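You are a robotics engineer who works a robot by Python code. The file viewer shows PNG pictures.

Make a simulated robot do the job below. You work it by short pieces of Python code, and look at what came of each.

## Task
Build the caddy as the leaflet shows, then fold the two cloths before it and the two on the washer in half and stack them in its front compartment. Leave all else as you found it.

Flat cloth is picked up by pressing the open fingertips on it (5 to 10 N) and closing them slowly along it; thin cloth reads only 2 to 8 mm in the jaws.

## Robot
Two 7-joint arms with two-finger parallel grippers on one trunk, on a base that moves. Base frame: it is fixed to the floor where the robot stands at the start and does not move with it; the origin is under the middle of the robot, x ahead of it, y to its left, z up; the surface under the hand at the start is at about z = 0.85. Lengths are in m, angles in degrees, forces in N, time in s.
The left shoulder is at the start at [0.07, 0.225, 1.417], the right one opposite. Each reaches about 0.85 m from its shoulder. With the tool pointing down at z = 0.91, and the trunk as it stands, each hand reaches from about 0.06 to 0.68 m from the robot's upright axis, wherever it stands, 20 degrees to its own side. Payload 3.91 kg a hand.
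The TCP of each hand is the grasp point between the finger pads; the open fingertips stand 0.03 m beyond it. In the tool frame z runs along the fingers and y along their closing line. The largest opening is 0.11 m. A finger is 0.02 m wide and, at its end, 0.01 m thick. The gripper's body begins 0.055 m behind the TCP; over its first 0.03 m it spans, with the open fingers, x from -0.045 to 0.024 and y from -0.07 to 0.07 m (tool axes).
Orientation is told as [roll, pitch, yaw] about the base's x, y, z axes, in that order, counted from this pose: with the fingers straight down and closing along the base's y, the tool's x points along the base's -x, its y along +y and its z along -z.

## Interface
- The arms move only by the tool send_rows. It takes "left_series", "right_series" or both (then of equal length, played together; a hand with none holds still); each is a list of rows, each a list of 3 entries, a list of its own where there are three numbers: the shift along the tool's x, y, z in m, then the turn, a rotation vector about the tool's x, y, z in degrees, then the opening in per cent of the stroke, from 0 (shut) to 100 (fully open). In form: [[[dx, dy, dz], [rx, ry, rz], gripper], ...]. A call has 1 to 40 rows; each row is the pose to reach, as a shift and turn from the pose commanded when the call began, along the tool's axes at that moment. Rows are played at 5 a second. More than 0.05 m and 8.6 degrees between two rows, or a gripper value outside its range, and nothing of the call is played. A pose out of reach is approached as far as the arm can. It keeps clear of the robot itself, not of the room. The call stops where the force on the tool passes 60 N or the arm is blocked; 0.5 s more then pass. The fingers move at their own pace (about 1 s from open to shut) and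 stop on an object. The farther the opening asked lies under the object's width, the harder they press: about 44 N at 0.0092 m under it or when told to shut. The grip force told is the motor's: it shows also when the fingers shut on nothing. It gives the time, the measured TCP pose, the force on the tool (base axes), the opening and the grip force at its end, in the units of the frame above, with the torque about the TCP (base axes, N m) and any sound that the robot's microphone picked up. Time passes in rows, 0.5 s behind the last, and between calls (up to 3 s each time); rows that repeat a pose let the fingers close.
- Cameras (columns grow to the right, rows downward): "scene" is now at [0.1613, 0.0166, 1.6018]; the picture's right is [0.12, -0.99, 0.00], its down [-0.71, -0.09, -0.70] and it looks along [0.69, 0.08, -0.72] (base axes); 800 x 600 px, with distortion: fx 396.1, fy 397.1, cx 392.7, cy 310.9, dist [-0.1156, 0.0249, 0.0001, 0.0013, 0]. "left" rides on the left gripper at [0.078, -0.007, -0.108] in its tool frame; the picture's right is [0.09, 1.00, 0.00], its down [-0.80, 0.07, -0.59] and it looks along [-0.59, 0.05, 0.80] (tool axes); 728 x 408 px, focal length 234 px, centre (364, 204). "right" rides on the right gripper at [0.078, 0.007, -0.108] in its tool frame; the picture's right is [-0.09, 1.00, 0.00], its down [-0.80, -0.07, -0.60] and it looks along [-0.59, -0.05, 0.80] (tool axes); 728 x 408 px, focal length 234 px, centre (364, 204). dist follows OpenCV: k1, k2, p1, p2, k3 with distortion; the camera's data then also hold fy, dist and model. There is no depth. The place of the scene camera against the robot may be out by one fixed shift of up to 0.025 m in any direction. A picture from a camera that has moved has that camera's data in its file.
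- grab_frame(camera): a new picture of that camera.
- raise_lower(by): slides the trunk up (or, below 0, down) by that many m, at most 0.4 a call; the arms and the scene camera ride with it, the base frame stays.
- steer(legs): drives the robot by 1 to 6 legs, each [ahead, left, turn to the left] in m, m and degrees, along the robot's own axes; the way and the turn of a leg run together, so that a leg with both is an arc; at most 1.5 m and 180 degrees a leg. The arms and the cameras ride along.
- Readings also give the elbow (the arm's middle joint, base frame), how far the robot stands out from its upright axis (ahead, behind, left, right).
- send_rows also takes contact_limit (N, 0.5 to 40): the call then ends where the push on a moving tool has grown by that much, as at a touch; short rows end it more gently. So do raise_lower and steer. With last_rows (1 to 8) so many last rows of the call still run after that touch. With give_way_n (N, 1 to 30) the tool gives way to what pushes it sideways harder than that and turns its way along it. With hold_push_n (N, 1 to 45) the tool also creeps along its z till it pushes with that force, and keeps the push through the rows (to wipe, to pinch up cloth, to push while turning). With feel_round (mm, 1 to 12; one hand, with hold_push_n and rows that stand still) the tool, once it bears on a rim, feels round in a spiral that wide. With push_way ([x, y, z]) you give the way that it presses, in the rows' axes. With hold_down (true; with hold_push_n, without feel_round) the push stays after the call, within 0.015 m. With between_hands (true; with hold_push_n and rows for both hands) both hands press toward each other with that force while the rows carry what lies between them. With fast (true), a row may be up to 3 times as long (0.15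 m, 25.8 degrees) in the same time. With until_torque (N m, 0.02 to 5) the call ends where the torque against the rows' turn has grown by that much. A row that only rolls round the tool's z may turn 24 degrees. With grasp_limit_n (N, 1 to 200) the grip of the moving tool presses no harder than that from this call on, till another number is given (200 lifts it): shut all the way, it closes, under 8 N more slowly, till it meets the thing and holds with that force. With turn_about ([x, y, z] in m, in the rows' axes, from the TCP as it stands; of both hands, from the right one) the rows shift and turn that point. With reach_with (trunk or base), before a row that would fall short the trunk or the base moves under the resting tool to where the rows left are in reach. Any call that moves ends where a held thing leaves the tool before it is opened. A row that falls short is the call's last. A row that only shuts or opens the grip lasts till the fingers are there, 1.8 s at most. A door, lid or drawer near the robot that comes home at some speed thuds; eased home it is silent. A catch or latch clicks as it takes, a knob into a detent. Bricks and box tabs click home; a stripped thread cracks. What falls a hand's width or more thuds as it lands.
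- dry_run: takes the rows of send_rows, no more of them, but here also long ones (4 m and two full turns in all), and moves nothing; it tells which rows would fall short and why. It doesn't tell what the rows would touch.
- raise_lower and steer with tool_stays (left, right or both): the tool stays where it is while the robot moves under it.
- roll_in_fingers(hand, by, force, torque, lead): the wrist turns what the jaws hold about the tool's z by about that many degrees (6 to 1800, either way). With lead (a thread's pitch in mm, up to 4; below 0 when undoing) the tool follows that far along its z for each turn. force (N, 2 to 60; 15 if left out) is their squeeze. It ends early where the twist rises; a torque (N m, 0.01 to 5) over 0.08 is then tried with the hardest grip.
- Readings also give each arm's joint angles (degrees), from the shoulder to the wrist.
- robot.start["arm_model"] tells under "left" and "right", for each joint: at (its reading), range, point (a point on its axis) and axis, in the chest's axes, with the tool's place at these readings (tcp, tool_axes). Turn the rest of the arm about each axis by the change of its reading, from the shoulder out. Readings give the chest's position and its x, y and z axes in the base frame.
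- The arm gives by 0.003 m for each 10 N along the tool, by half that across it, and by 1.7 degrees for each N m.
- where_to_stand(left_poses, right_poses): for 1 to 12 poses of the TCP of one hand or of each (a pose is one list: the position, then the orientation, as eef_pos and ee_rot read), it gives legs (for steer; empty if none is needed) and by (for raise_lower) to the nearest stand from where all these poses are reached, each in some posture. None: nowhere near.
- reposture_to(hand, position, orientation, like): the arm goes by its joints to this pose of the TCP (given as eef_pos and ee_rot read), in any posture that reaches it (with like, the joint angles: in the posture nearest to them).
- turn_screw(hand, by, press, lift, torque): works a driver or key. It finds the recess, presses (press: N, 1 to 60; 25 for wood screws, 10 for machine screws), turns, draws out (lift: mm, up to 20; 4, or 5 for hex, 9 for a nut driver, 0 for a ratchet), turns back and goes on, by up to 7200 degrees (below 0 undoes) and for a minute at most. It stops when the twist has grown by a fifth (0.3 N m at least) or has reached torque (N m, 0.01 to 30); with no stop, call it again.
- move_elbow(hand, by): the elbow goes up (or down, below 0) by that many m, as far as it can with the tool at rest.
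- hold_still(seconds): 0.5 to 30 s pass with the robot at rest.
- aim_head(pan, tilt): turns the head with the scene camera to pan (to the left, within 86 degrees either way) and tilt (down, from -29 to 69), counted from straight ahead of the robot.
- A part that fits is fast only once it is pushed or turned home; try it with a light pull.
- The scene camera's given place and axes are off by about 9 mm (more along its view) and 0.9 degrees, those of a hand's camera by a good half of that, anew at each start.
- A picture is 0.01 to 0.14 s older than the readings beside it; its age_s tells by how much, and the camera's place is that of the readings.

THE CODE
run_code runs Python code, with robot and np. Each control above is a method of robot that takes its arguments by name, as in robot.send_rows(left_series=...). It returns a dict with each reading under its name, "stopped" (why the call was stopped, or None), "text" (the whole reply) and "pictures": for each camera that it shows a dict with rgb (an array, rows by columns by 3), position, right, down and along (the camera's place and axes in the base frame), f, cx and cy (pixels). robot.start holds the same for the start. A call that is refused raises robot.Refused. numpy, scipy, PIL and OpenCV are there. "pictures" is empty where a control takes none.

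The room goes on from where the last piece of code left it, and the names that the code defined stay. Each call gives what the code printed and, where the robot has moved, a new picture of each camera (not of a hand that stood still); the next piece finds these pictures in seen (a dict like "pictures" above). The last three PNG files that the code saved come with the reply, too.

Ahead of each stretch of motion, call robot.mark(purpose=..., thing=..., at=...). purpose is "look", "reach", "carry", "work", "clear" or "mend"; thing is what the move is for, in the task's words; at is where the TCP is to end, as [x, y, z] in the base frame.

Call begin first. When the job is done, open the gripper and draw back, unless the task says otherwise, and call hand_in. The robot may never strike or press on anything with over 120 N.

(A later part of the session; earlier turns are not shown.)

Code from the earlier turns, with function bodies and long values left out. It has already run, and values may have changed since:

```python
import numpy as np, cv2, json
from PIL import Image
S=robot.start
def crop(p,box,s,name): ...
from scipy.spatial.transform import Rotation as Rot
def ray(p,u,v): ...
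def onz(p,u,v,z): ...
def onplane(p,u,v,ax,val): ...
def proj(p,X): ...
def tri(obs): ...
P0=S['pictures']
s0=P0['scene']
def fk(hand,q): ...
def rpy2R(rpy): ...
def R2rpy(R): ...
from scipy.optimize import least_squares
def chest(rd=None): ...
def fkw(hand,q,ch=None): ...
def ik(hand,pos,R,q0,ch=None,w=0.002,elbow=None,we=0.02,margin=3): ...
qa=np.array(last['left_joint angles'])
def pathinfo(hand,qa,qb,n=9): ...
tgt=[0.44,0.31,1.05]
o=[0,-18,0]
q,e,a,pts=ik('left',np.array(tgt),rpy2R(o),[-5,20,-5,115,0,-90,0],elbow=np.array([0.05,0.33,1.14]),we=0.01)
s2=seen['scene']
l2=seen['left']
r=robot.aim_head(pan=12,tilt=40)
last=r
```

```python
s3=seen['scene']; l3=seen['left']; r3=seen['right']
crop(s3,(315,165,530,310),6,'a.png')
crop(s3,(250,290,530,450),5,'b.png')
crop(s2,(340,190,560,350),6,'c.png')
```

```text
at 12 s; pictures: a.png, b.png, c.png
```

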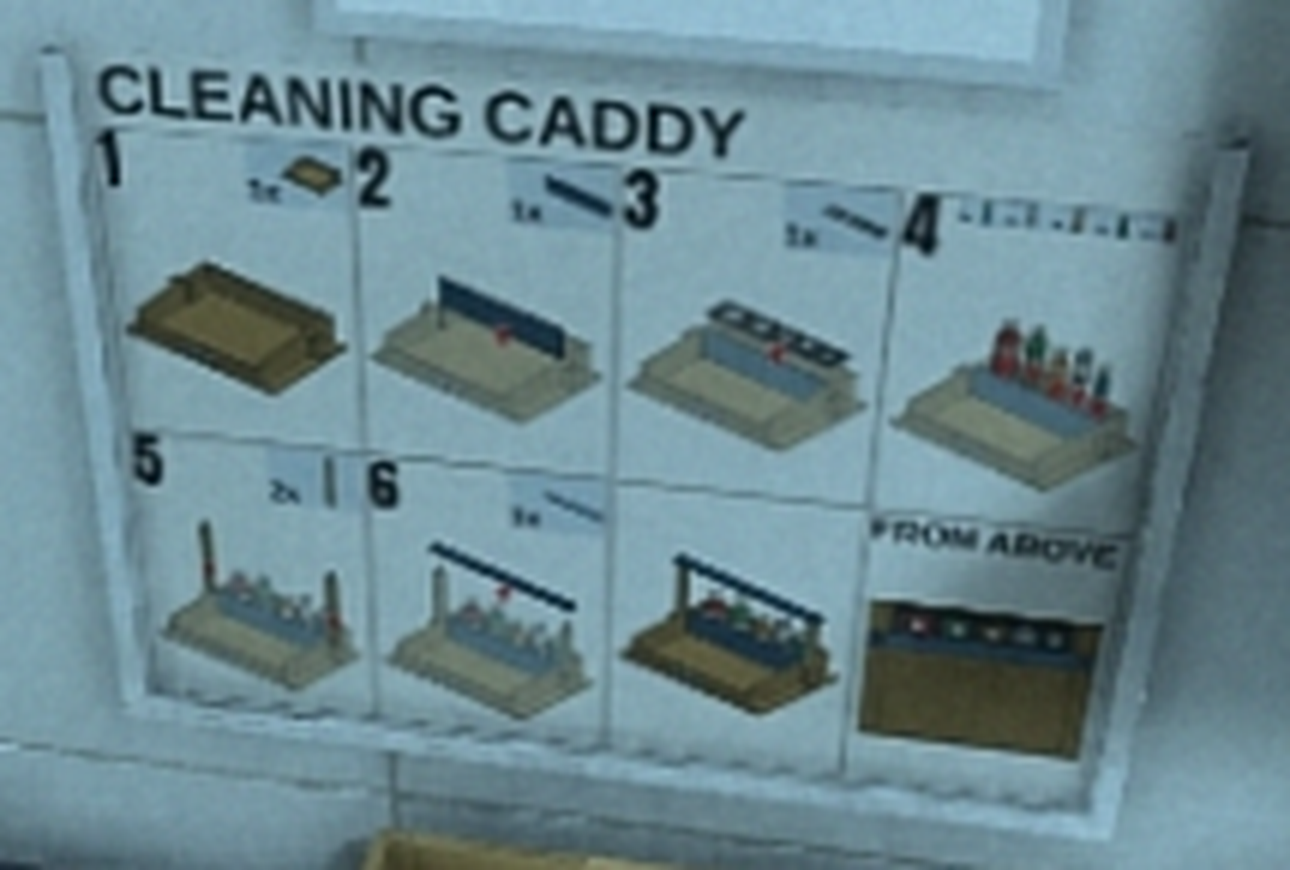

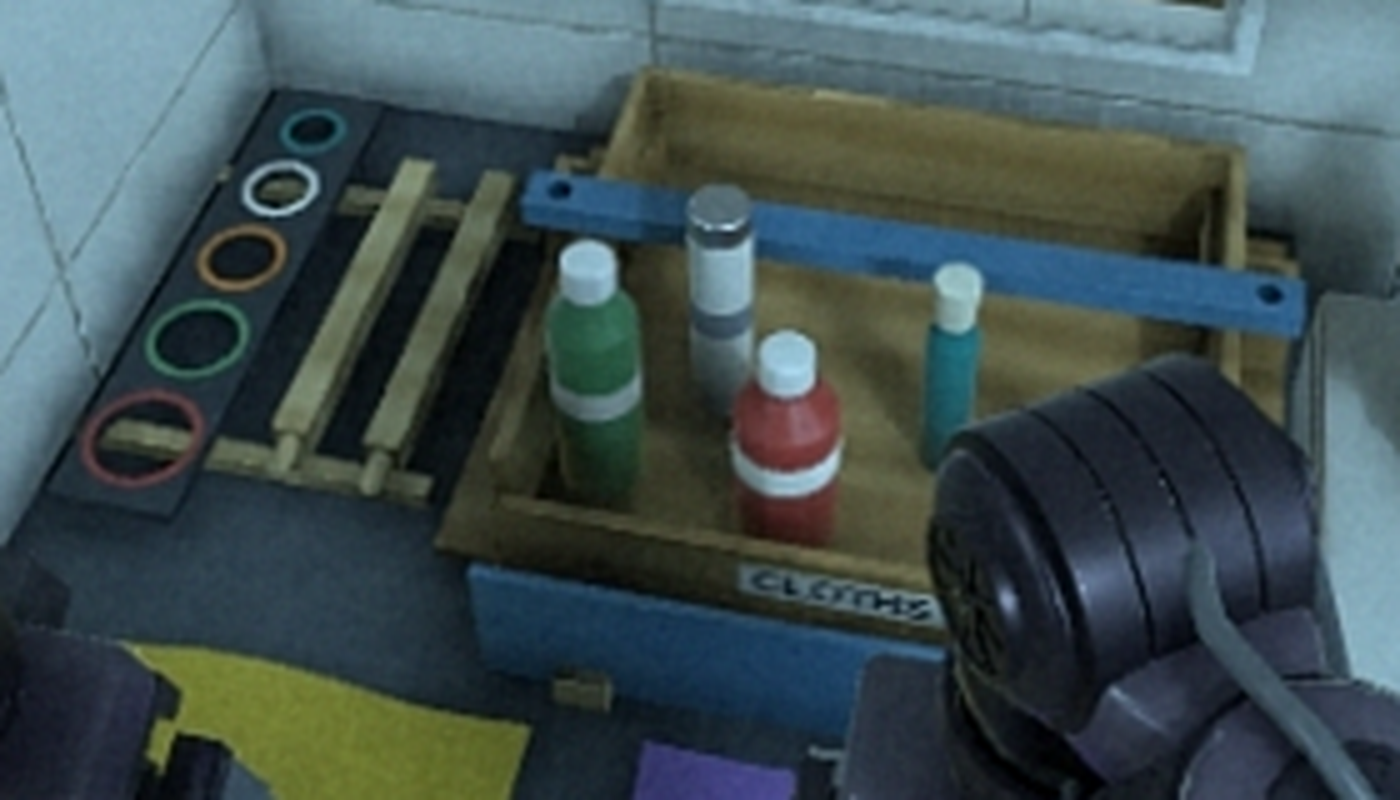

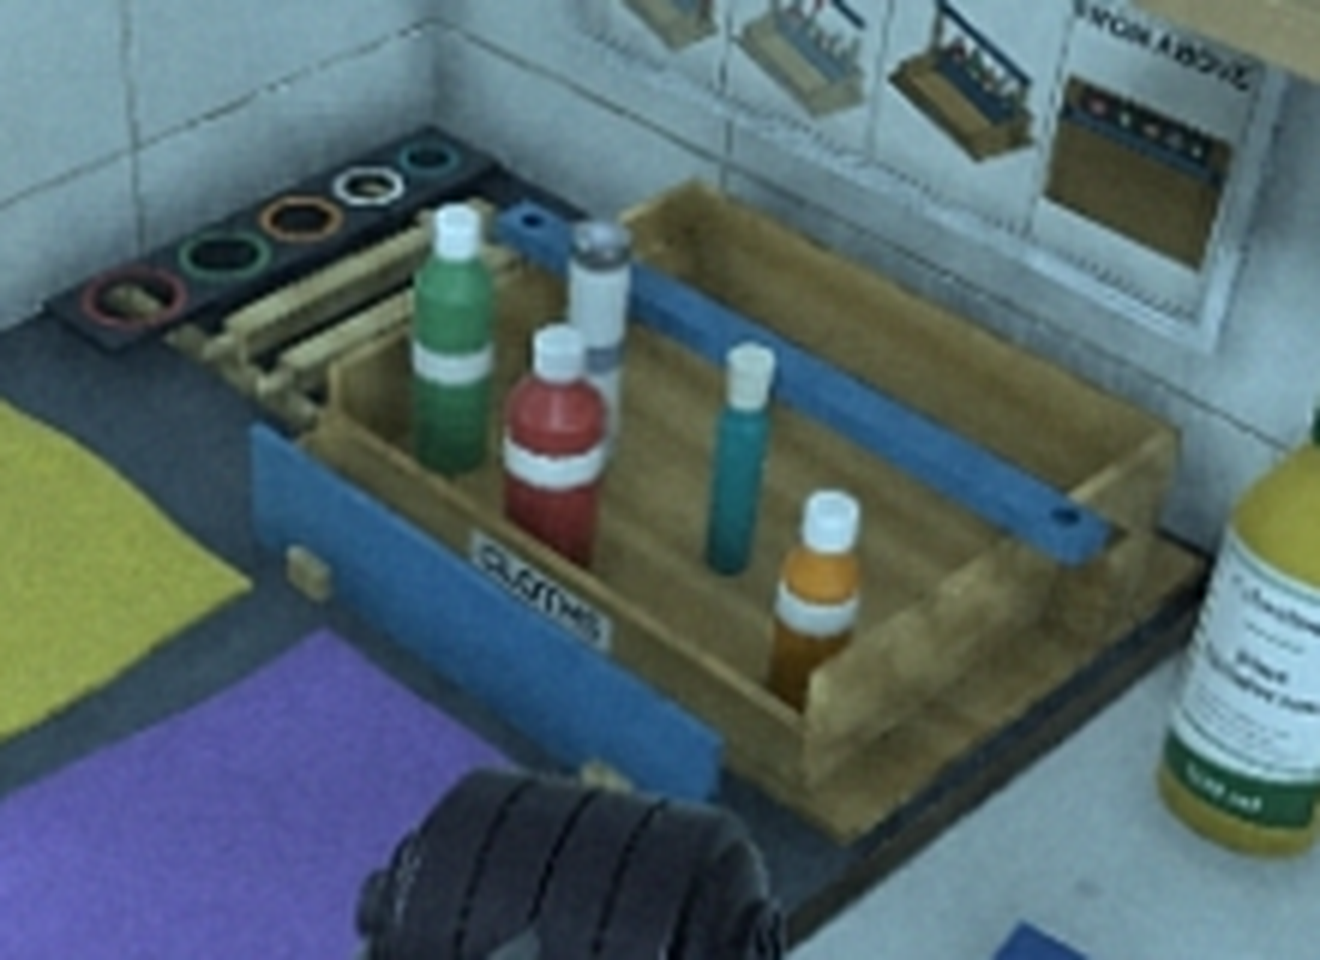

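```python
def cp(org,s): return lambda X,Y:(org[0]+(X+.5)/s-.5,org[1]+(Y+.5)/s-.5)
c3=cp((250,290),5); c2=cp((340,190),6)
pp={'hL':((560,189),(532,220)),'hR':((1270,293),(1065,515)),'tBL':((641,68),(697,181)),'tBR':((1245,148),(1178,428)),
'rred':((143,439),(134,297)),'rgreen':((197,339),(225,255)),'rorange':((241,258),(301,217)),'rwhite':((280,188),(368,186)),'rteal':((313,131),(429,158)),
'cgreen':((588,257),(458,215)),'cred':((787,349),(560,337)),'cwhite':((719,205),(602,238)),'cteal':((958,279),(751,357)),'dTL':((469,567),(252,425)),
'yFR':((530,727),(252,584)),'pFL':((644,743),(326,629)),'rackNR':((170,517),(109,351)),'rackNL':((48,491),(44,301)),'rackFL':((274,89),(432,124)),'rackFR':((385,105),(497,161))}
for k,(a,b) in pp.items(): print(k,*tri([(s3,*c3(*a)),(s2,*c2(*b))]))
def toolpose(rd,h): return np.array(rd[h+'_eef_pos']),rpy2R(rd[h+'_ee_rot'])
def overlay(p,pts,box,s,name,lines=None,projf=None):
    projf=projf or proj
    im=np.array(Image.fromarray(p['rgb']).crop(box).resize((int((box[2]-box[0])*s),int((box[3]-box[1])*s)),Image.BICUBIC))
    T=lambda uv:((uv+.5-np.array(box[:2]))*s-.5)
    if pts is not None and len(pts):
        for u,v in T(projf(p,pts)): cv2.circle(im,(int(round(u)),int(round(v))),3,(255,0,0),-1)
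    for L in (lines or []):
        L=np.array(L); L=np.concatenate([np.linspace(L[i],L[i+1],8) for i in range(len(L)-1)])
        cv2.polylines(im,[np.round(T(projf(p,L))*16).astype(np.int32)],False,(255,255,0),1,cv2.LINE_AA,4)
    Image.fromarray(im).save(name)
for h,p,n in (('left',l3,'a.png'),('right',r3,'b.png')):
    t,R=toolpose(last,h)
    tips=np.array([[x,y,0.03] for x in(-.01,.01) for y in(-.065,-.055,.055,.065)])
    overlay(p,t+tips@R.T,(140,120,600,300),3,n)
```

```text
hL [0.9304 0.8142 0.9814] [0.0045, 0.0045]
hR [0.9291 0.4834 0.979 ] [0.0034, 0.0034]
tBL [1.049  0.8031 0.9638] [0.0055, 0.0055]
tBR [1.0407 0.4931 0.9685] [0.0037, 0.0037]
rred [0.7956 0.9812 0.9147] [0.0052, 0.0052]
rgreen [0.8613 0.9819 0.9138] [0.0054, 0.0054]
rorange [0.917  0.9808 0.9163] [0.0059, 0.0059]
rwhite [0.9691 0.9801 0.917 ] [0.0054, 0.0054]
rteal [1.0169 0.9791 0.9174] [0.0063, 0.0063]
cgreen [0.8321 0.7724 1.0399] [0.0048, 0.0048]
cred [0.8118 0.685  1.0238] [0.004, 0.004]
cwhite [0.8871 0.7288 1.0259] [0.0037, 0.0037]
cteal [0.8705 0.6218 1.0186] [0.0038, 0.0038]
dTL [0.7267 0.7993 0.9576] [0.0032, 0.0032]
yFR [0.699  0.7699 0.8932] [0.0037, 0.0037]
pFL [0.7029 0.7219 0.8921] [0.0043, 0.0043]
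rackNR [0.7561 0.9517 0.9125] [0.0039, 0.0039]
rackNL [0.7566 1.0108 0.9154] [0.0049, 0.0049]
rackFL [1.0565 1.0182 0.9094] [0.0074, 0.0074]
rackFR [1.0415 0.9464 0.9202] [0.0056, 0.0056]
at 12 s; pictures: a.png, b.png
```

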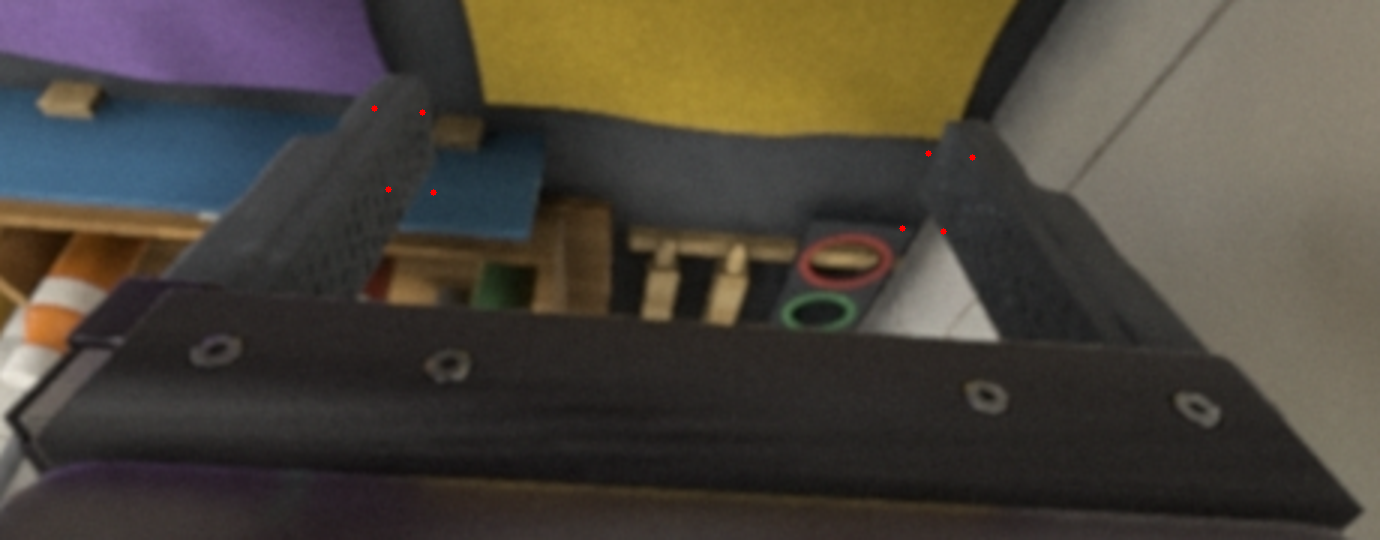

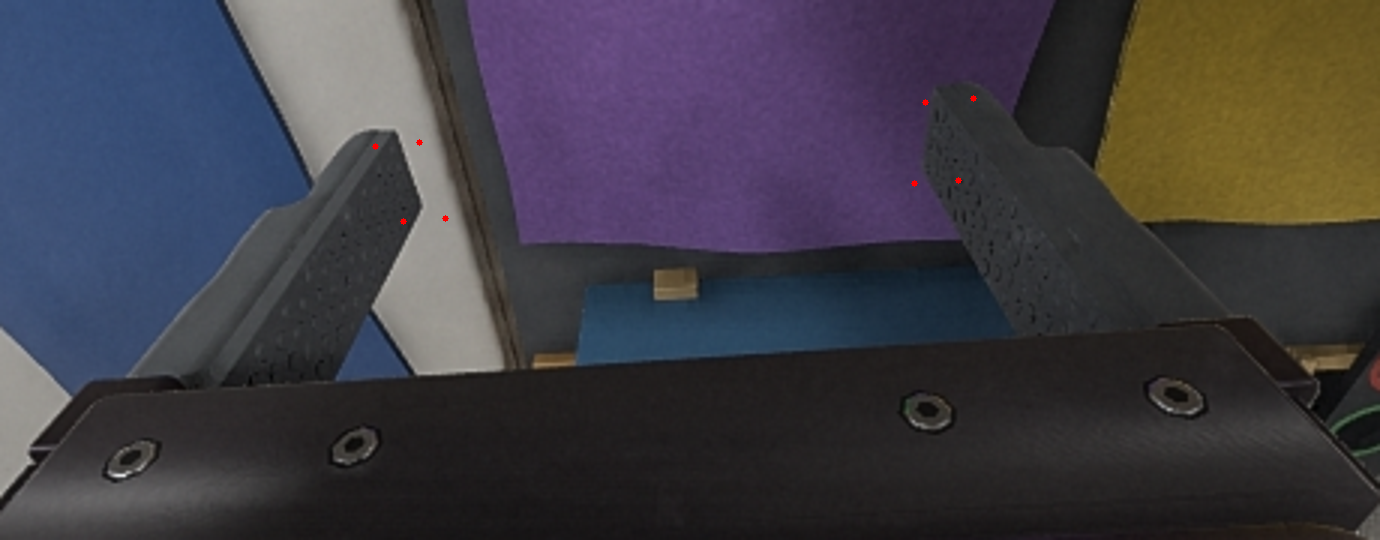

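```python
l0=P0['left'];r0=P0['right']
IM={}
def reg(name,p,cam,rd):
    p=dict(p); p['cam']=cam; p['name']=name
    if cam!='scene': p['tool']=toolpose(rd,cam); p['width']=rd[cam+'_width']
    p['base']=np.array(rd['robot x, y, heading'])
    IM[name]=p; return p
rd2={'left_eef_pos':[0.44,0.3104,1.0495],'left_ee_rot':[0.1,-18.1,0.1],'left_width':0.1099,'robot x, y, heading':[0.0019,0.0032,0]}
reg('s0',s0,'scene',S);reg('l0',l0,'left',S);reg('r0',r0,'right',S);reg('s2',s2,'scene',rd2);reg('l2',l2,'left',rd2)
reg('s3',s3,'scene',last);reg('l3',l3,'left',last);reg('r3',r3,'right',last)
OB={}
def add(pt,**kw):
    for k,v in kw.items(): OB[(pt,k)]=tuple(v)
add('bNL',s0=(236,430),s2=(432,419),l0=(336,147),r0=(664,112),l2=(434,95),r3=(192,68))
add('bNR',s0=(344,438),s2=(520,489),l0=(212,142),r0=(485,134),l2=(254,86),r3=(19,96),s3=(691,595))
add('bFL',s0=(275,320),s2=(510,344),l2=(397,222),s3=(541,429),l3=(93,173))
add('bFR',s0=(363,324),s2=(592,393),l2=(299,218),s3=(645,437))
add('oNL',s0=(355,436),s2=(531,495),l0=(203,144),r0=(470,140),l2=(240,91),r3=(14,103))
add('oNR',l0=(65,116),r0=(311,130),l2=(26,43),s2=(631,597))
add('oFL',s0=(386,351),s2=(604,433),s3=(684,475),r3=(112,232))
add('oFR',l0=(113,214),l2=(135,177))
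add('pNR',s0=(165,456),s2=(366,402),l0=(411,109),l2=(583,35))
add('pNL',s0=(69,430),s2=(311,338),l0=(552,133),s3=(331,574))
add('pFR',s0=(226,349),r3=(313,201),l3=(96,131),r0=(651,222))
add('pFL',s0=(139,335),s2=(394,294.5),s3=(378.4,438),l2=(573,211))
add('yNR',s0=(56,429),s2=(303,332),l0=(570,132),s3=(312,572))
add('yNL',s2=(258,286),l0=(706,144))
add('yFR',s2=(381.6,287),s3=(355.6,435),r3=(505,190),l2=(592,211),l3=(302,154))
add('tNR',s0=(183,466),s2=(374,418),l0=(393,103),l2=(544,15))
add('rred',s3=c3(143,439),s2=c2(134,297),l3=(422,207),r3=(615,238))
add('rgreen',s3=c3(197,339),s2=c2(225,255),l3=(412,224),r3=(597,263),s0=(90.5,279))
def montage(keys,name,h=12,s=7,cols=8,pred=None):
    W=2*h*s; rows=(len(keys)+cols-1)//cols
    out=np.zeros((rows*(W+4),cols*(W+4),3),np.uint8)
    for i,k in enumerate(keys):
        u,v=OB[k]; M=np.array([[s,0,W/2-s*u],[0,s,W/2-s*v]],float)
        t=cv2.warpAffine(IM[k[1]]['rgb'],M,(W,W),flags=cv2.INTER_CUBIC)
        t=np.clip((t/255.)**0.75*255,0,255).astype(np.uint8)
        c=W//2
        for a,b in(((c-14,c),(c-4,c)),((c+4,c),(c+14,c)),((c,c-14),(c,c-4)),((c,c+4),(c,c+14))): cv2.line(t,a,b,(255,0,0),1)
        cv2.putText(t,f'{k[0]} {k[1]}',(2,13),0,0.45,(255,255,0),1)
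        y,x=divmod(i,cols); out[y*(W+4):y*(W+4)+W,x*(W+4):x*(W+4)+W]=t
    Image.fromarray(out).save(name)
ks=list(OB); print(len(ks))
montage(ks[:40],'a.png');montage(ks[40:],'b.png')
```

```text
78
at 12 s; pictures: a.png, b.png
```

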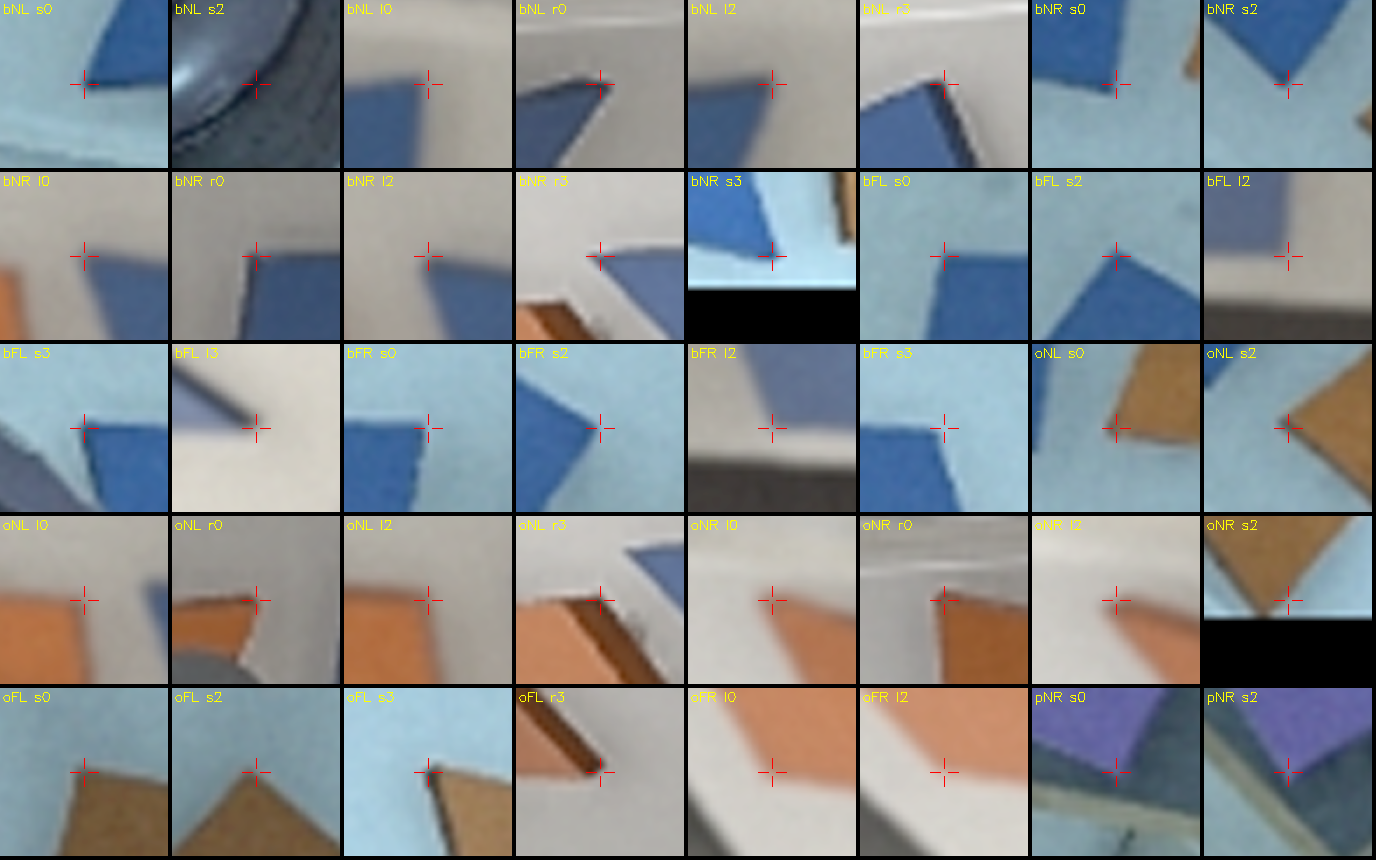

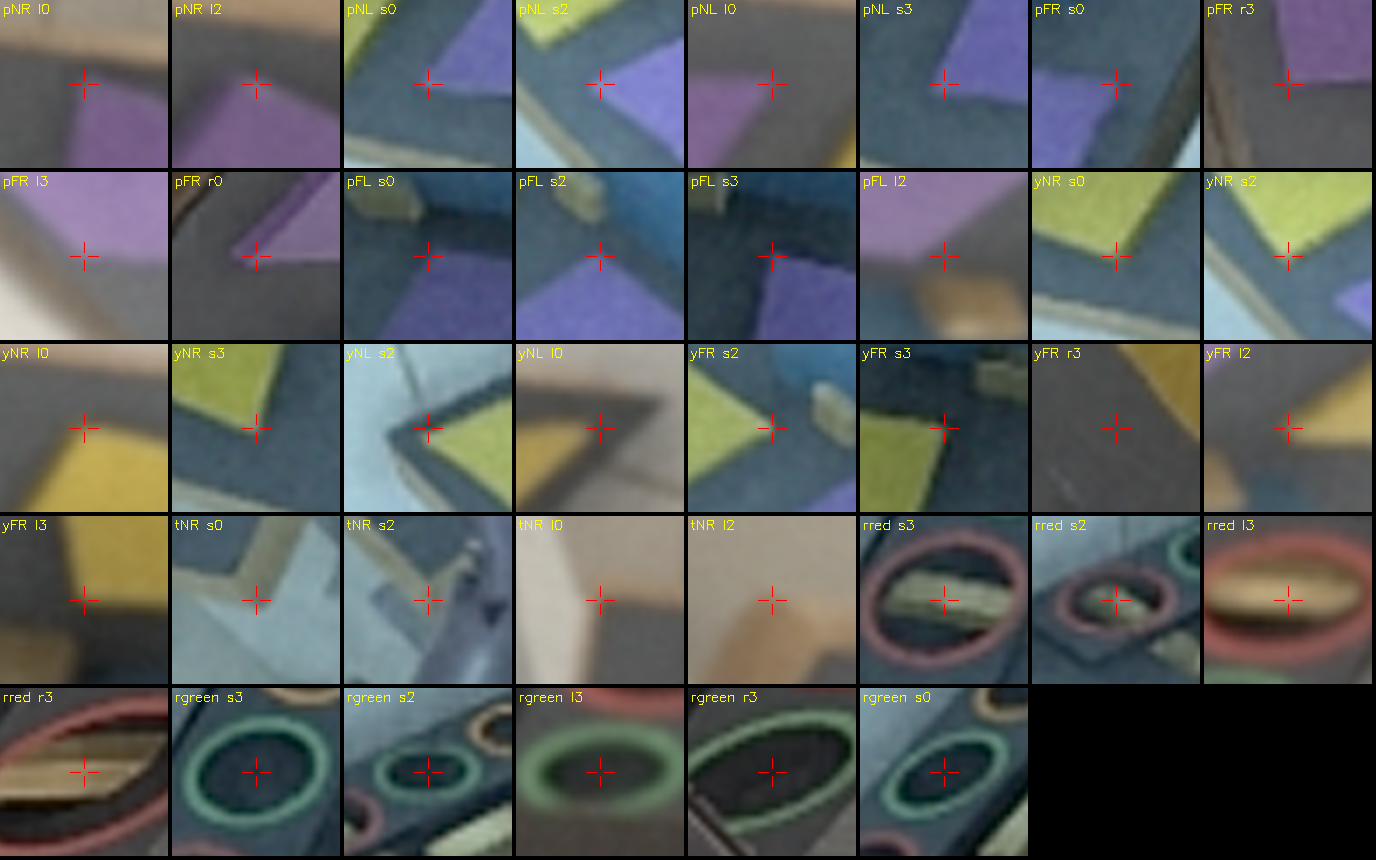

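```python
def nud(pt,im,dx,dy): u,v=OB[(pt,im)]; OB[(pt,im)]=(u+dx/7,v+dy/7)
for k in [('bNL','s2'),('yFR','r3'),('tNR','s0'),('tNR','s2'),('tNR','l0'),('tNR','l2'),('oNR','s2')]: OB.pop(k)
for a in [('bNL','s0',0,6),('bNL','l0',-6,-4),('bNL','r0',8,0),('bNL','l2',0,-5),('bNL','r3',-6,0),('bNR','s0',-2,10),('bNR','r0',-6,0),('bNR','l2',-6,6),('bNR','r3',-4,0),('bNR','s3',2,6),
 ('bFL','s0',-3,0),('bFL','s2',0,-3),('bFL','l2',-2,-3),('bFL','s3',0,-5),('bFL','l3',-6,3),('bFR','s0',-2,-5),('bFR','s2',-4,0),('bFR','l2',0,-2),('bFR','s3',-6,0),('oNL','s0',-4,8),('oNL','s2',-3,-3),('oNL','l0',-2,0),('oNL','l2',0,-4),('oNL','r3',-20,-2),
 ('oNR','l0',-14,-4),('oNR','r0',-6,0),('oNR','l2',-10,3),('oFL','s0',-4,-4),('oFL','s3',0,-5),('oFL','r3',-8,5),('oFR','l0',-6,8),('oFR','l2',-8,0),('pNR','s0',0,5),('pNR','s2',0,3),('pNR','l0',-6,-4),('pNR','l2',-14,-6),('pNL','s0',-3,6),('pNL','s2',-4,0),('pNL','l0',0,-7),('pNL','s3',-14,8),('pFR','s0',0,3),('pFR','l3',-4,0),('pFR','r0',-12,4),('pFL','s0',-3,-5),('pFL','l2',-26,2),('yNR','s0',0,4),('yNR','s2',-4,3),('yNR','s3',0,6),('yNL','l0',-4,-4),('yFR','l2',-6,12),('yFR','l3',-6,3),('rred','r3',-4,-3),('rred','l3',-3,-2),('rgreen','l3',2,-2)]: nud(*a)
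for k,(a,b) in pp.items():
    if (k,'s3') not in OB and k not in('rackFL','rackFR'): add(k,s3=c3(*a),s2=c2(*b))
c0=cp((50,210),4)
add('hL',s0=c0(370,156));add('hR',s0=c0(805,184));add('tBL',s0=c0(474,78));add('tBR',s0=c0(857,96));add('cgreen',s0=c0(303,180));add('cred',s0=c0(416,229));add('cwhite',s0=c0(414,146));add('cteal',s0=c0(553,180))
add('corange',s0=c0(648,251),s2=c2(831,506));add('dTL',s0=c0(233,385));add('dTR',s0=c0(655,429),s2=c2(719,741));add('rorange',s0=c0(212,226));add('rwhite',s0=c0(253,183));add('rteal',s0=c0(289,145))
# SIFT among scene views
sift=cv2.SIFT_create(4000)
def feats(p): 
    g=cv2.resize(cv2.cvtColor(p['rgb'],cv2.COLOR_RGB2GRAY),None,fx=2,fy=2,interpolation=cv2.INTER_CUBIC); k,d=sift.detectAndCompute(g,None); return np.array([x.pt for x in k])/2-.25-.125,d
F={k:feats(IM[k]) for k in('s0','s2','s3')}
n=0
for a,b in(('s0','s2'),('s0','s3'),('s2','s3')):
    m=cv2.BFMatcher().knnMatch(F[a][1],F[b][1],k=2); m=[x for x,y in m if x.distance<0.65*y.distance]; c=0
    for x in m[::max(1,len(m)//50)]:
        X,res=tri([(IM[a],*F[a][0][x.queryIdx]),(IM[b],*F[b][0][x.trainIdx])])
        if max(res)<0.012 and 0.4<X[0]<1.4 and -.1<X[2]<2: add(f'sf{n}',**{a:F[a][0][x.queryIdx],b:F[b][0][x.trainIdx]}); n+=1;c+=1
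    print(a,b,len(m),c)
ch=cp((140,120),3)
TOB={'right':dict(tips=[((1,-1),ch(395,130)),((-1,-1),ch(422,207)),((1,1),ch(933,90)),((-1,1),ch(923,170))],scr=[ch(131,459),ch(356,445),ch(927,411),ch(1175,397)]),
     'left':dict(tips=[((1,-1),ch(420,76)),((-1,-1),ch(436,152)),((1,1),ch(945,122)),((-1,1),ch(922,192))],scr=[ch(216,350),ch(448,366),ch(986,397),ch(1198,408)])}
CAL={'scene':np.zeros(10),'left':np.zeros(7),'right':np.zeros(7)}
def fix(p,cal=None,cam=None):
    cam=cam or p['cam']; c=(cal or CAL)[cam]
    A=np.stack([p['right'],p['down'],p['along']],1); U,_,Vt=np.linalg.svd(A); A=U@Vt
    pos=np.array(p['position'])+A@c[3:6]
    if cam=='scene': pos=pos+Rot.from_euler('z',p['base'][2],degrees=True).apply(c[7:10])
    B=A@Rot.from_rotvec(c[:3]).as_matrix()
    q=dict(p); q.update(position=pos,right=B[:,0],down=B[:,1],along=B[:,2],f=p['f']*(1+c[6]))
    if 'fy' in p: q['fy']=p['fy']*(1+c[6])
    return q
from scipy.sparse import lil_matrix
KNOWN={}
def BA(verbose=True):
    global CAL,PT,GEO
    names=sorted({k[0] for k in OB}); names=[n for n in names if sum(1 for k in OB if k[0]==n)>1]
    idx={n:i for i,n in enumerate(names)}
    FX={k:fix(v) for k,v in IM.items()}
    X0=np.array([tri([(FX[k[1]],*OB[k]) for k in OB if k[0]==n])[0] for n in names])
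    by={im:[k for k in OB if k[1]==im and k[0] in idx] for im in IM}; by={a:b for a,b in by.items() if b}
    ims=list(by)
    x0=np.concatenate([CAL['scene'],CAL['left'],CAL['right'],[0.01,0.055,0.03,0.024,-0.065,0.026,0.046],np.zeros(6*len(ims)),X0.ravel()])
    nb=31+6*len(ims)
    def f(x):
        cal={'scene':x[:10],'left':x[10:17],'right':x[17:24]}; g=x[24:31]; X=x[nb:].reshape(-1,3); e=[]
        for j,im in enumerate(ims):
            ks=by[im]; d=x[31+6*j:37+6*j]; c2_=dict(cal); cc=cal[IM[im]['cam']].copy(); cc[:6]+=d; c2_[IM[im]['cam']]=cc
            e.append(((proj(fix(IM[im],c2_),X[[idx[k[0]] for k in ks]])-np.array([OB[k] for k in ks]))/0.7).ravel())
        for h,im in(('left','l3'),('right','r3')):
            p=fix(IM[im],cal); t,R=IM[im]['tool']
            P=np.array([[a*g[0],b*g[1],g[2]] for (a,b),_ in TOB[h]['tips']]+[[g[3],y,g[4]] for y in(-g[6],-g[5],g[5],g[6])])
            e.append(((proj(p,t+P@R.T)-np.array([u for _,u in TOB[h]['tips']]+TOB[h]['scr']))/np.array([1.]*4+[.5]*4)[:,None]).ravel())
        e.append(x[:10]/np.array([.012]*3+[.006,.006,.009,.003]+[.015]*3))
        for o in(10,17): e.append(x[o:o+7]/np.array([.007]*3+[.004,.004,.006,.005]))
        e.append((g-[0.01,0.055,0.03,0.024,-0.065,0.026,0.046])/np.array([.001,.0007,.001,.01,.02,.02,.02]))
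        e.append(x[31:nb]/np.tile([.0012]*3+[.0007]*3,len(ims)))
        for n,(ax,val,sg) in KNOWN.items():
            if n in idx: e.append([(X[idx[n],ax]-val)/sg])
        return np.concatenate(e)
    s=least_squares(f,x0,loss='soft_l1',f_scale=1.5,x_scale=0.01,max_nfev=25)
    x=s.x; CAL={'scene':x[:10],'left':x[10:17],'right':x[17:24]}; GEO=x[24:31]; PT=dict(zip(names,x[nb:].reshape(-1,3)))
    e=f(x);o=0
    for im in ims:
        ee=e[o:o+2*len(by[im])].reshape(-1,2)*.7;o+=2*len(by[im])
        if verbose: print(im,len(ee),'rms',np.sqrt((ee**2).mean()).round(2),[(k[0],v.round(1)) for k,v in zip(by[im],ee) if np.abs(v).max()>2])
    print('tool',e[o:o+32].round(1))
    for k,v in CAL.items(): print(k,np.degrees(v[:3]).round(2),v[3:])
    print(GEO)
import time;t0=time.time();BA();print(time.time()-t0)
for k,v in PT.items():
    if not k.startswith('sf'): print(k,v)
```

```text
s0 s2 287 45
s0 s3 82 64
s2 s3 254 48
s0 135 rms 0.64 [('oNL', array([-2. ,  1.2])), ('pFL', array([2.4, 0. ])), ('rgreen', array([2.5, 0.5])), ('sf53', array([ 0.1, -2.6])), ('sf54', array([ 0.1, -2.5])), ('sf55', array([ 0.1, -2.4])), ('sf56', array([ 0.1, -2.3])), ('sf106', array([ 0.1, -2.7]))]
l0 9 rms 0.51 []
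r0 5 rms 0.49 []
s2 122 rms 0.94 [('bNR', array([-5.2, -0.1])), ('bFL', array([-2.1,  0.8])), ('oNL', array([-6.2, -1.5])), ('oFL', array([-3.6,  0.8])), ('yNL', array([4.5, 3.6])), ('sf126', array([ 0.4, -2.4])), ('sf127', array([ 0.5, -2.6])), ('sf132', array([-0.3,  2. ]))]
l2 10 rms 0.57 []
s3 136 rms 0.9 [('bNR', array([-8.5, -1.3])), ('bFL', array([-3.7, -0.1])), ('bFR', array([-5.9, -1.6])), ('oFL', array([-5.6, -1.5]))]
l3 5 rms 0.49 []
r3 7 rms 1.32 [('oFL', array([4.8, 0.6]))]
tool [ 2.4  0.5  0.7  1.3  1.7 -1.2  0.8 -0.2 -0.3  0.   0.1 -1.3  0.1 -0.3 -0.4  0.9  0.7  0.2  0.7 -0.9  1.  -1.3  0.3 -1.3  1.2 -0.7 -1.3  0.  -1.
  0.7  0.9  0.3]
scene [-0.44 -0.11  0.36] [-0.0015  0.0005 -0.0004  0.0063 -0.0062 -0.002   0.0069]
left [-0.89 -0.58  0.19] [-0.0014  0.0114 -0.004  -0.0022]
right [-1.25 -0.05  0.13] [ 0.0013  0.0051  0.0001 -0.0008]
[ 0.0092  0.0552  0.0191  0.0222 -0.0717  0.0259  0.0473]
18.882298231124878
bFL [0.7975 0.3963 0.8673]
bFR [0.8171 0.1703 0.863 ]
bNL [0.4945 0.3879 0.8588]
bNR [0.5032 0.1613 0.8621]
cgreen [0.8331 0.7794 1.031 ]
corange [0.7658 0.4998 1.0493]
cred [0.8123 0.691  1.0148]
cteal [0.8695 0.6266 1.0109]
cwhite [0.8858 0.7342 1.0193]
dTL [0.729  0.8088 0.9463]
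dTR [0.6997 0.4901 0.9744]
hL [0.9315 0.8211 0.9719]
hR [0.9274 0.4871 0.971 ]
oFL [0.7377 0.1027 0.8606]
oFR [ 0.7007 -0.1167  0.8645]
oNL [0.5099 0.1436 0.8615]
oNR [ 0.4744 -0.0697  0.8668]
pFL [0.7054 0.7336 0.8744]
pFR [0.6933 0.4874 0.8643]
pNL [0.431  0.7548 0.8734]
pNR [0.4164 0.5107 0.8633]
rackNL [0.7553 1.0184 0.9107]
rackNR [0.7553 0.9595 0.9073]
rgreen [0.8862 1.0145 0.8775]
rorange [0.9227 0.992  0.9021]
rred [0.822  1.0175 0.8718]
rteal [1.0216 0.9885 0.9041]
rwhite [0.9747 0.9905 0.9031]
tBL [1.0453 0.8077 0.9578]
tBR [1.0413 0.4962 0.9593]
yFR [0.7098 0.789  0.865 ]
yNL [0.4111 0.9372 0.9355]
yNR [0.4276 0.7834 0.8756]
at 12 s; pictures: none, as the robot has not moved
```

```python
for k in('s0','l0','r0','s2','l2'): IM[k]['stand']=0
for k in('s3','l3','r3'): IM[k]['stand']=1
STD={0:np.zeros(3),1:np.zeros(3)}; REFSTAND=1; PER={}
def fix(p,cal=None,std=None,per=None):
    cam=p['cam']; c=(cal or CAL)[cam].copy()
    d=(PER if per is None else per).get(p['name'])
    if d is not None: c[:6]+=d
    if 'A' not in p:
        A=np.stack([p['right'],p['down'],p['along']],1); U,_,Vt=np.linalg.svd(A); p['A']=U@Vt
    A=p['A']
    pos=np.array(p['position'])+A@c[3:6]
    if cam=='scene':
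        h=np.radians(p['base'][2]); pos=pos+np.array([c[7]*np.cos(h)-c[8]*np.sin(h),c[7]*np.sin(h)+c[8]*np.cos(h),c[9]])
    B=A@cv2.Rodrigues(c[:3])[0]
    s=(std or STD).get(p['stand'])
    if s is not None and np.any(s):
        Rz=cv2.Rodrigues(np.array([0,0,s[2]]))[0]; b=np.array([p['base'][0],p['base'][1],0])
        pos=b+Rz@(pos-b)+np.array([s[0],s[1],0]); B=Rz@B
    q=dict(p); q.update(position=pos,right=B[:,0],down=B[:,1],along=B[:,2],f=p['f']*(1+c[6]))
    if 'fy' in p: q['fy']=p['fy']*(1+c[6])
    return q
def norm_xy(p,uv):
    uv=np.array(uv,float).reshape(-1,2)
    if p.get('dist') is not None:
        K=np.array([[p['f'],0,p['cx']],[0,p.get('fy',p['f']),p['cy']],[0,0,1]])
        return cv2.undistortPointsIter(uv[:,None],K,np.array(p['dist']),None,None,(3,60,1e-9))[:,0]
    return (uv-[p['cx'],p['cy']])/p['f']
SIG={}
def BA(verbose=True,sstd=(.004,.004,.004),sf=.003,tipz=.001,sper=(.001,.0006)):
    global CAL,PT,GEO,STD,PER
    cnt={}
    for k in OB: cnt[k[0]]=cnt.get(k[0],0)+1
    names=sorted(n for n in cnt if cnt[n]>1); idx={n:i for i,n in enumerate(names)}
    by={im:[k for k in OB if k[1]==im and k[0] in idx] for im in IM}; by={a:b for a,b in by.items() if b}
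    ims=list(by); UV={im:np.array([OB[k] for k in by[im]]) for im in ims}; II={im:np.array([idx[k[0]] for k in by[im]]) for im in ims}
    SG={im:np.array([SIG.get(k,SIG.get(k[0],0.6)) for k in by[im]]) for im in ims}
    sts=[s for s in sorted({IM[i]['stand'] for i in ims}) if s!=REFSTAND]
    g0=np.array([0.01,0.055,0.03,0.024,-0.065,0.026,0.046])
    x0=np.concatenate([CAL['scene'],CAL['left'],CAL['right'],g0]+[PER.get(i,np.zeros(6)) for i in ims]+[STD.get(s,np.zeros(3)) for s in sts])
    nb=31+6*len(ims); dep={im:np.full(len(by[im]),0.6) for im in ims}
    def unpack(x):
        return {'scene':x[:10],'left':x[10:17],'right':x[17:24]},{**{s:x[nb+3*i:nb+3*i+3] for i,s in enumerate(sts)},REFSTAND:np.zeros(3)},{im:x[31+6*j:37+6*j] for j,im in enumerate(ims)}
    def f(x,ret=False):
        cal,std,per=unpack(x); g=x[24:31]; FX={im:fix(IM[im],cal,std,per) for im in ims}
        A=np.zeros((len(names),3,3));b=np.zeros((len(names),3))
        for im in ims:
            p=FX[im]; xy=norm_xy(p,UV[im]); w=(p['f']/dep[im]/SG[im])[:,None]
            for a in((p['right']-xy[:,:1]*p['along'])*w,(p['down']-xy[:,1:]*p['along'])*w):
                A[II[im]]+=a[:,:,None]*a[:,None,:]; b[II[im]]+=a*(a@p['position'])[:,None]
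        for (n,ax),(val,sg) in KNOWN.items():
            if n in idx: A[idx[n],ax,ax]+=1/sg**2; b[idx[n],ax]+=val/sg**2
        X=np.linalg.solve(A,b[...,None])[...,0]
        if ret:
            for im in ims: dep[im]=np.clip((X[II[im]]-FX[im]['position'])@FX[im]['along'],.05,3)
            return X
        e=[((proj(FX[im],X[II[im]])-UV[im])/SG[im][:,None]).ravel() for im in ims]
        for h,im in(('left','l3'),('right','r3')):
            p=fix(IM[im],cal,{-1:0},{}); t,R=IM[im]['tool']
            P=np.array([[a*g[0],b*g[1],g[2]] for (a,b),_ in TOB[h]['tips']]+[[g[3],y,g[4]] for y in(-g[6],-g[5],g[5],g[6])])
            e.append(((proj(p,t+P@R.T)-np.array([u for _,u in TOB[h]['tips']]+TOB[h]['scr']))/np.array([1.]*4+[.4]*4)[:,None]).ravel())
        e.append(x[:10]/np.array([.012]*3+[.006,.006,.009,sf]+[.015]*3))
        for o in(10,17): e.append(x[o:o+7]/np.array([.007]*3+[.004,.004,.006,sf]))
        e.append((g-g0)/np.array([.001,.0007,tipz,.01,.02,.02,.02]))
        e.append(x[31:nb]/np.tile([sper[0]]*3+[sper[1]]*3,len(ims)))
        e.append(x[nb:]/np.tile(sstd,len(sts)))
        for (n,ax),(val,sg) in KNOWN.items():
            if n in idx: e.append([(X[idx[n],ax]-val)/sg])
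        return np.concatenate(e)
    x=x0
    for it in range(2):
        f(x,True); s=least_squares(f,x,loss='soft_l1',f_scale=2,x_scale=0.003,max_nfev=15); x=s.x
    CAL,std,PER=unpack(x); STD.update(std); GEO=x[24:31]; PT=dict(zip(names,f(x,True)))
    e=f(x);o=0
    for im in ims:
        ee=e[o:o+2*len(by[im])].reshape(-1,2)*SG[im][:,None];o+=2*len(by[im])
        if verbose: print(im,len(ee),'rms',np.sqrt((ee**2).mean()).round(2),[(k[0],v.round(1).tolist()) for k,v in zip(by[im],ee) if np.abs(v).max()>1.8])
    print('cost',s.cost,'tool',e[o:o+32].round(1))
    for k,v in CAL.items(): print(k,np.degrees(v[:3]).round(2),v[3:])
    print(GEO,STD)
CAL={'scene':np.zeros(10),'left':np.zeros(7),'right':np.zeros(7)}
t0=time.time();BA(sstd=(.02,.02,.02));print(time.time()-t0)
for k,v in PT.items():
    if not k.startswith('sf'): print(k,v)
```

```text
s0 135 rms 0.42 [('sf53', [0.3, -2.1]), ('sf54', [0.3, -2.0]), ('sf55', [0.3, -1.9]), ('sf56', [0.3, -1.9]), ('sf106', [0.3, -2.2])]
l0 9 rms 0.38 []
r0 5 rms 0.41 []
s2 122 rms 0.33 []
l2 10 rms 0.32 []
s3 136 rms 0.44 [('sf53', [-0.2, 1.9]), ('sf54', [-0.2, 1.8]), ('sf106', [-0.2, 2.0])]
l3 5 rms 0.29 []
r3 7 rms 0.33 []
cost 229.5335047461297 tool [ 1.5  1.  -0.3  1.8  0.7 -0.8 -0.   0.3 -0.5  0.4  0.5 -1.3  0.2 -0.4 -0.4  1.   0.4  0.4  0.2 -0.5  0.5 -0.8 -0.1 -0.8  0.5  0.1 -0.6  0.6 -0.3
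  0.2  0.2 -0.6]
scene [-1.33 -0.37  0.78] [-0.0054  0.0029  0.0359 -0.0004 -0.0048  0.0021  0.0117]
left [ 0.04 -0.42  0.25] [-0.0013  0.0072  0.0044 -0.0024]
right [-0.23  0.36  0.1 ] [0.0004 0.0012 0.008  0.0023]
[ 0.0092  0.0555  0.0299  0.0237 -0.0639  0.0247  0.0451] {0: array([-0.0034,  0.0035, -0.0035]), 1: array([0., 0., 0.])}
2.7795908451080322
bFL [0.7861 0.4055 0.8538]
bFR [0.7969 0.1841 0.8546]
bNL [0.488  0.3948 0.8519]
bNR [0.4978 0.1716 0.852 ]
cgreen [0.8375 0.7929 0.9988]
corange [0.8331 0.5616 0.9592]
cred [0.8153 0.7043 0.9835]
cteal [0.8718 0.6396 0.9789]
cwhite [0.8892 0.7473 0.9866]
dTL [0.7322 0.8234 0.9161]
dTR [0.7464 0.5418 0.8921]
hL [0.9356 0.8352 0.937 ]
hR [0.9279 0.5003 0.9379]
oFL [0.7228 0.117  0.852 ]
oFR [ 0.6875 -0.0988  0.8551]
oNL [0.5047 0.1531 0.8508]
oNR [ 0.4697 -0.0609  0.8543]
pFL [0.7008 0.744  0.8555]
pFR [0.685  0.4939 0.8536]
pNL [0.4322 0.7703 0.8488]
pNR [0.4108 0.5146 0.859 ]
rackNL [0.7699 1.0475 0.8624]
rackNR [0.7668 0.9841 0.8624]
rgreen [0.8694 1.01   0.8673]
rorange [0.9297 1.0111 0.8637]
rred [0.8073 1.0137 0.8633]
rteal [1.029  1.0069 0.8639]
rwhite [0.9818 1.0091 0.8638]
tBL [1.0492 0.8213 0.9208]
tBR [1.0416 0.5092 0.9233]
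yFR [0.7005 0.792  0.8548]
yNL [0.4265 1.0305 0.8667]
yNR [0.4287 0.7992 0.8515]
at 12 s; pictures: none, as the robot has not moved
```

```python
robot.mark(purpose="look",thing="room before the table",at=[0.541,0.887,1.05])
r=robot.aim_head(pan=0,tilt=68); last=r
s4=reg('s4',r['pictures']['scene'] if r['pictures'] else robot.grab_frame('scene')['pictures']['scene'],'scene',r); s4['stand']=1
print(robot.where_to_stand(right_poses=[[0.97,0.667,0.92,0,0,90],[0.97,0.667,1.08,0,0,90]])['text'])
print(robot.where_to_stand(left_poses=[[0.97,0.667,0.92,0,0,90],[0.97,0.667,1.08,0,0,90]])['text'])
print(robot.where_to_stand(left_poses=[[1.01,0.667,0.92,0,0,90],[1.01,0.667,1.08,0,0,90]],right_poses=[[1.01,0.667,0.92,0,0,90],[1.01,0.667,1.08,0,0,90]])['text'])
```

```text
Traceback (most recent call last):
  File "code15", line 4, in <module>
    s4=reg('s4',r['pictures']['scene'] if r['pictures'] else robot.grab_frame('scene')['pictures']['scene'],'scene',r); s4['stand']=1
                                                             ~~~~~~~~~~~~~~~~^^^^^^^^^
TypeError: Robot.__getattr__.<locals>.call() takes 0 positional arguments but 1 was given
at 14 s; pictures: scene
```

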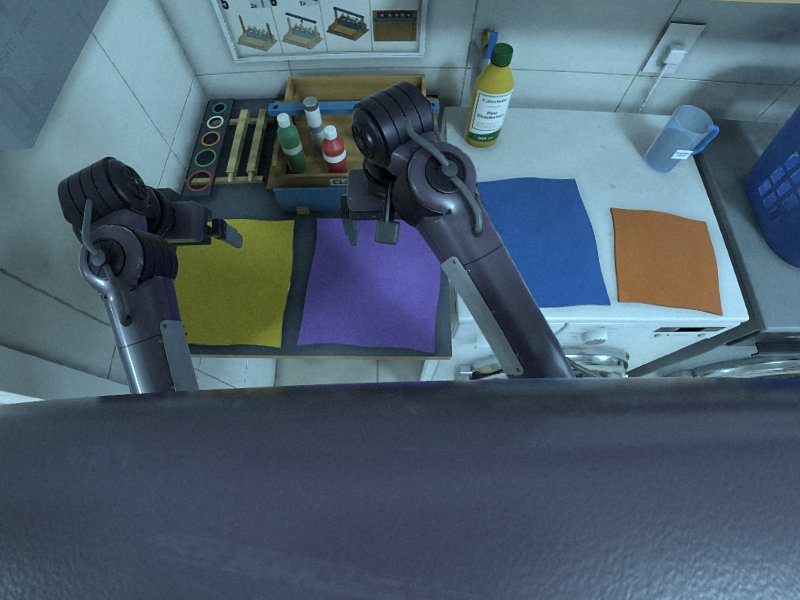

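```python
s4=reg('s4',seen['scene'],'scene',last); s4['stand']=1
print(s4['position'],[onz(fix(s4),400,383,z) for z in(1.5,1.45,1.4)])
print(robot.where_to_stand(right_poses=[[0.97,0.667,0.92,0,0,90],[0.97,0.667,1.08,0,0,90]])['text'])
print(robot.where_to_stand(left_poses=[[0.97,0.667,0.92,0,0,90],[0.97,0.667,1.08,0,0,90]])['text'])
print(robot.where_to_stand(left_poses=[[1.01,0.667,0.92,0,0,90],[1.01,0.667,1.08,0,0,90]],right_poses=[[1.01,0.667,0.92,0,0,90],[1.01,0.667,1.08,0,0,90]])['text'])
print(robot.where_to_stand(left_poses=[[1.05,0.8,0.92,0,0,0]])['text'])
print(robot.where_to_stand(right_poses=[[1.05,0.0,0.92,0,0,0]])['text'])
print(robot.where_to_stand(right_poses=[[0.95,0.0,0.92,0,0,0]])['text'])
crop(s4,(170,60,450,230),5,'a.png')
crop(s2,(270,330,450,560),4,'b.png')
crop(s0,(150,420,330,580),5,'c.png')
```

```text
[0.2255 0.5795 1.5671] [array([0.2395, 0.5864, 1.5   ]), array([0.2486, 0.5858, 1.45  ]), array([0.2576, 0.5853, 1.4   ])]
legs: [[0.15, 0.15, 0.0], [0.0, 0.0, 60.0]]
by: -0.1
legs: [[0.15, 0.15, 0.0], [0.0, 0.0, -60.0]]
by: -0.2
legs: None
by: None
legs: [[0.15, 0.15, 0.0], [0.0, 0.0, -60.0]]
by: -0.3
legs: None
by: None
legs: None
by: None
at 14 s; pictures: scene, a.png, b.png, c.png
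```

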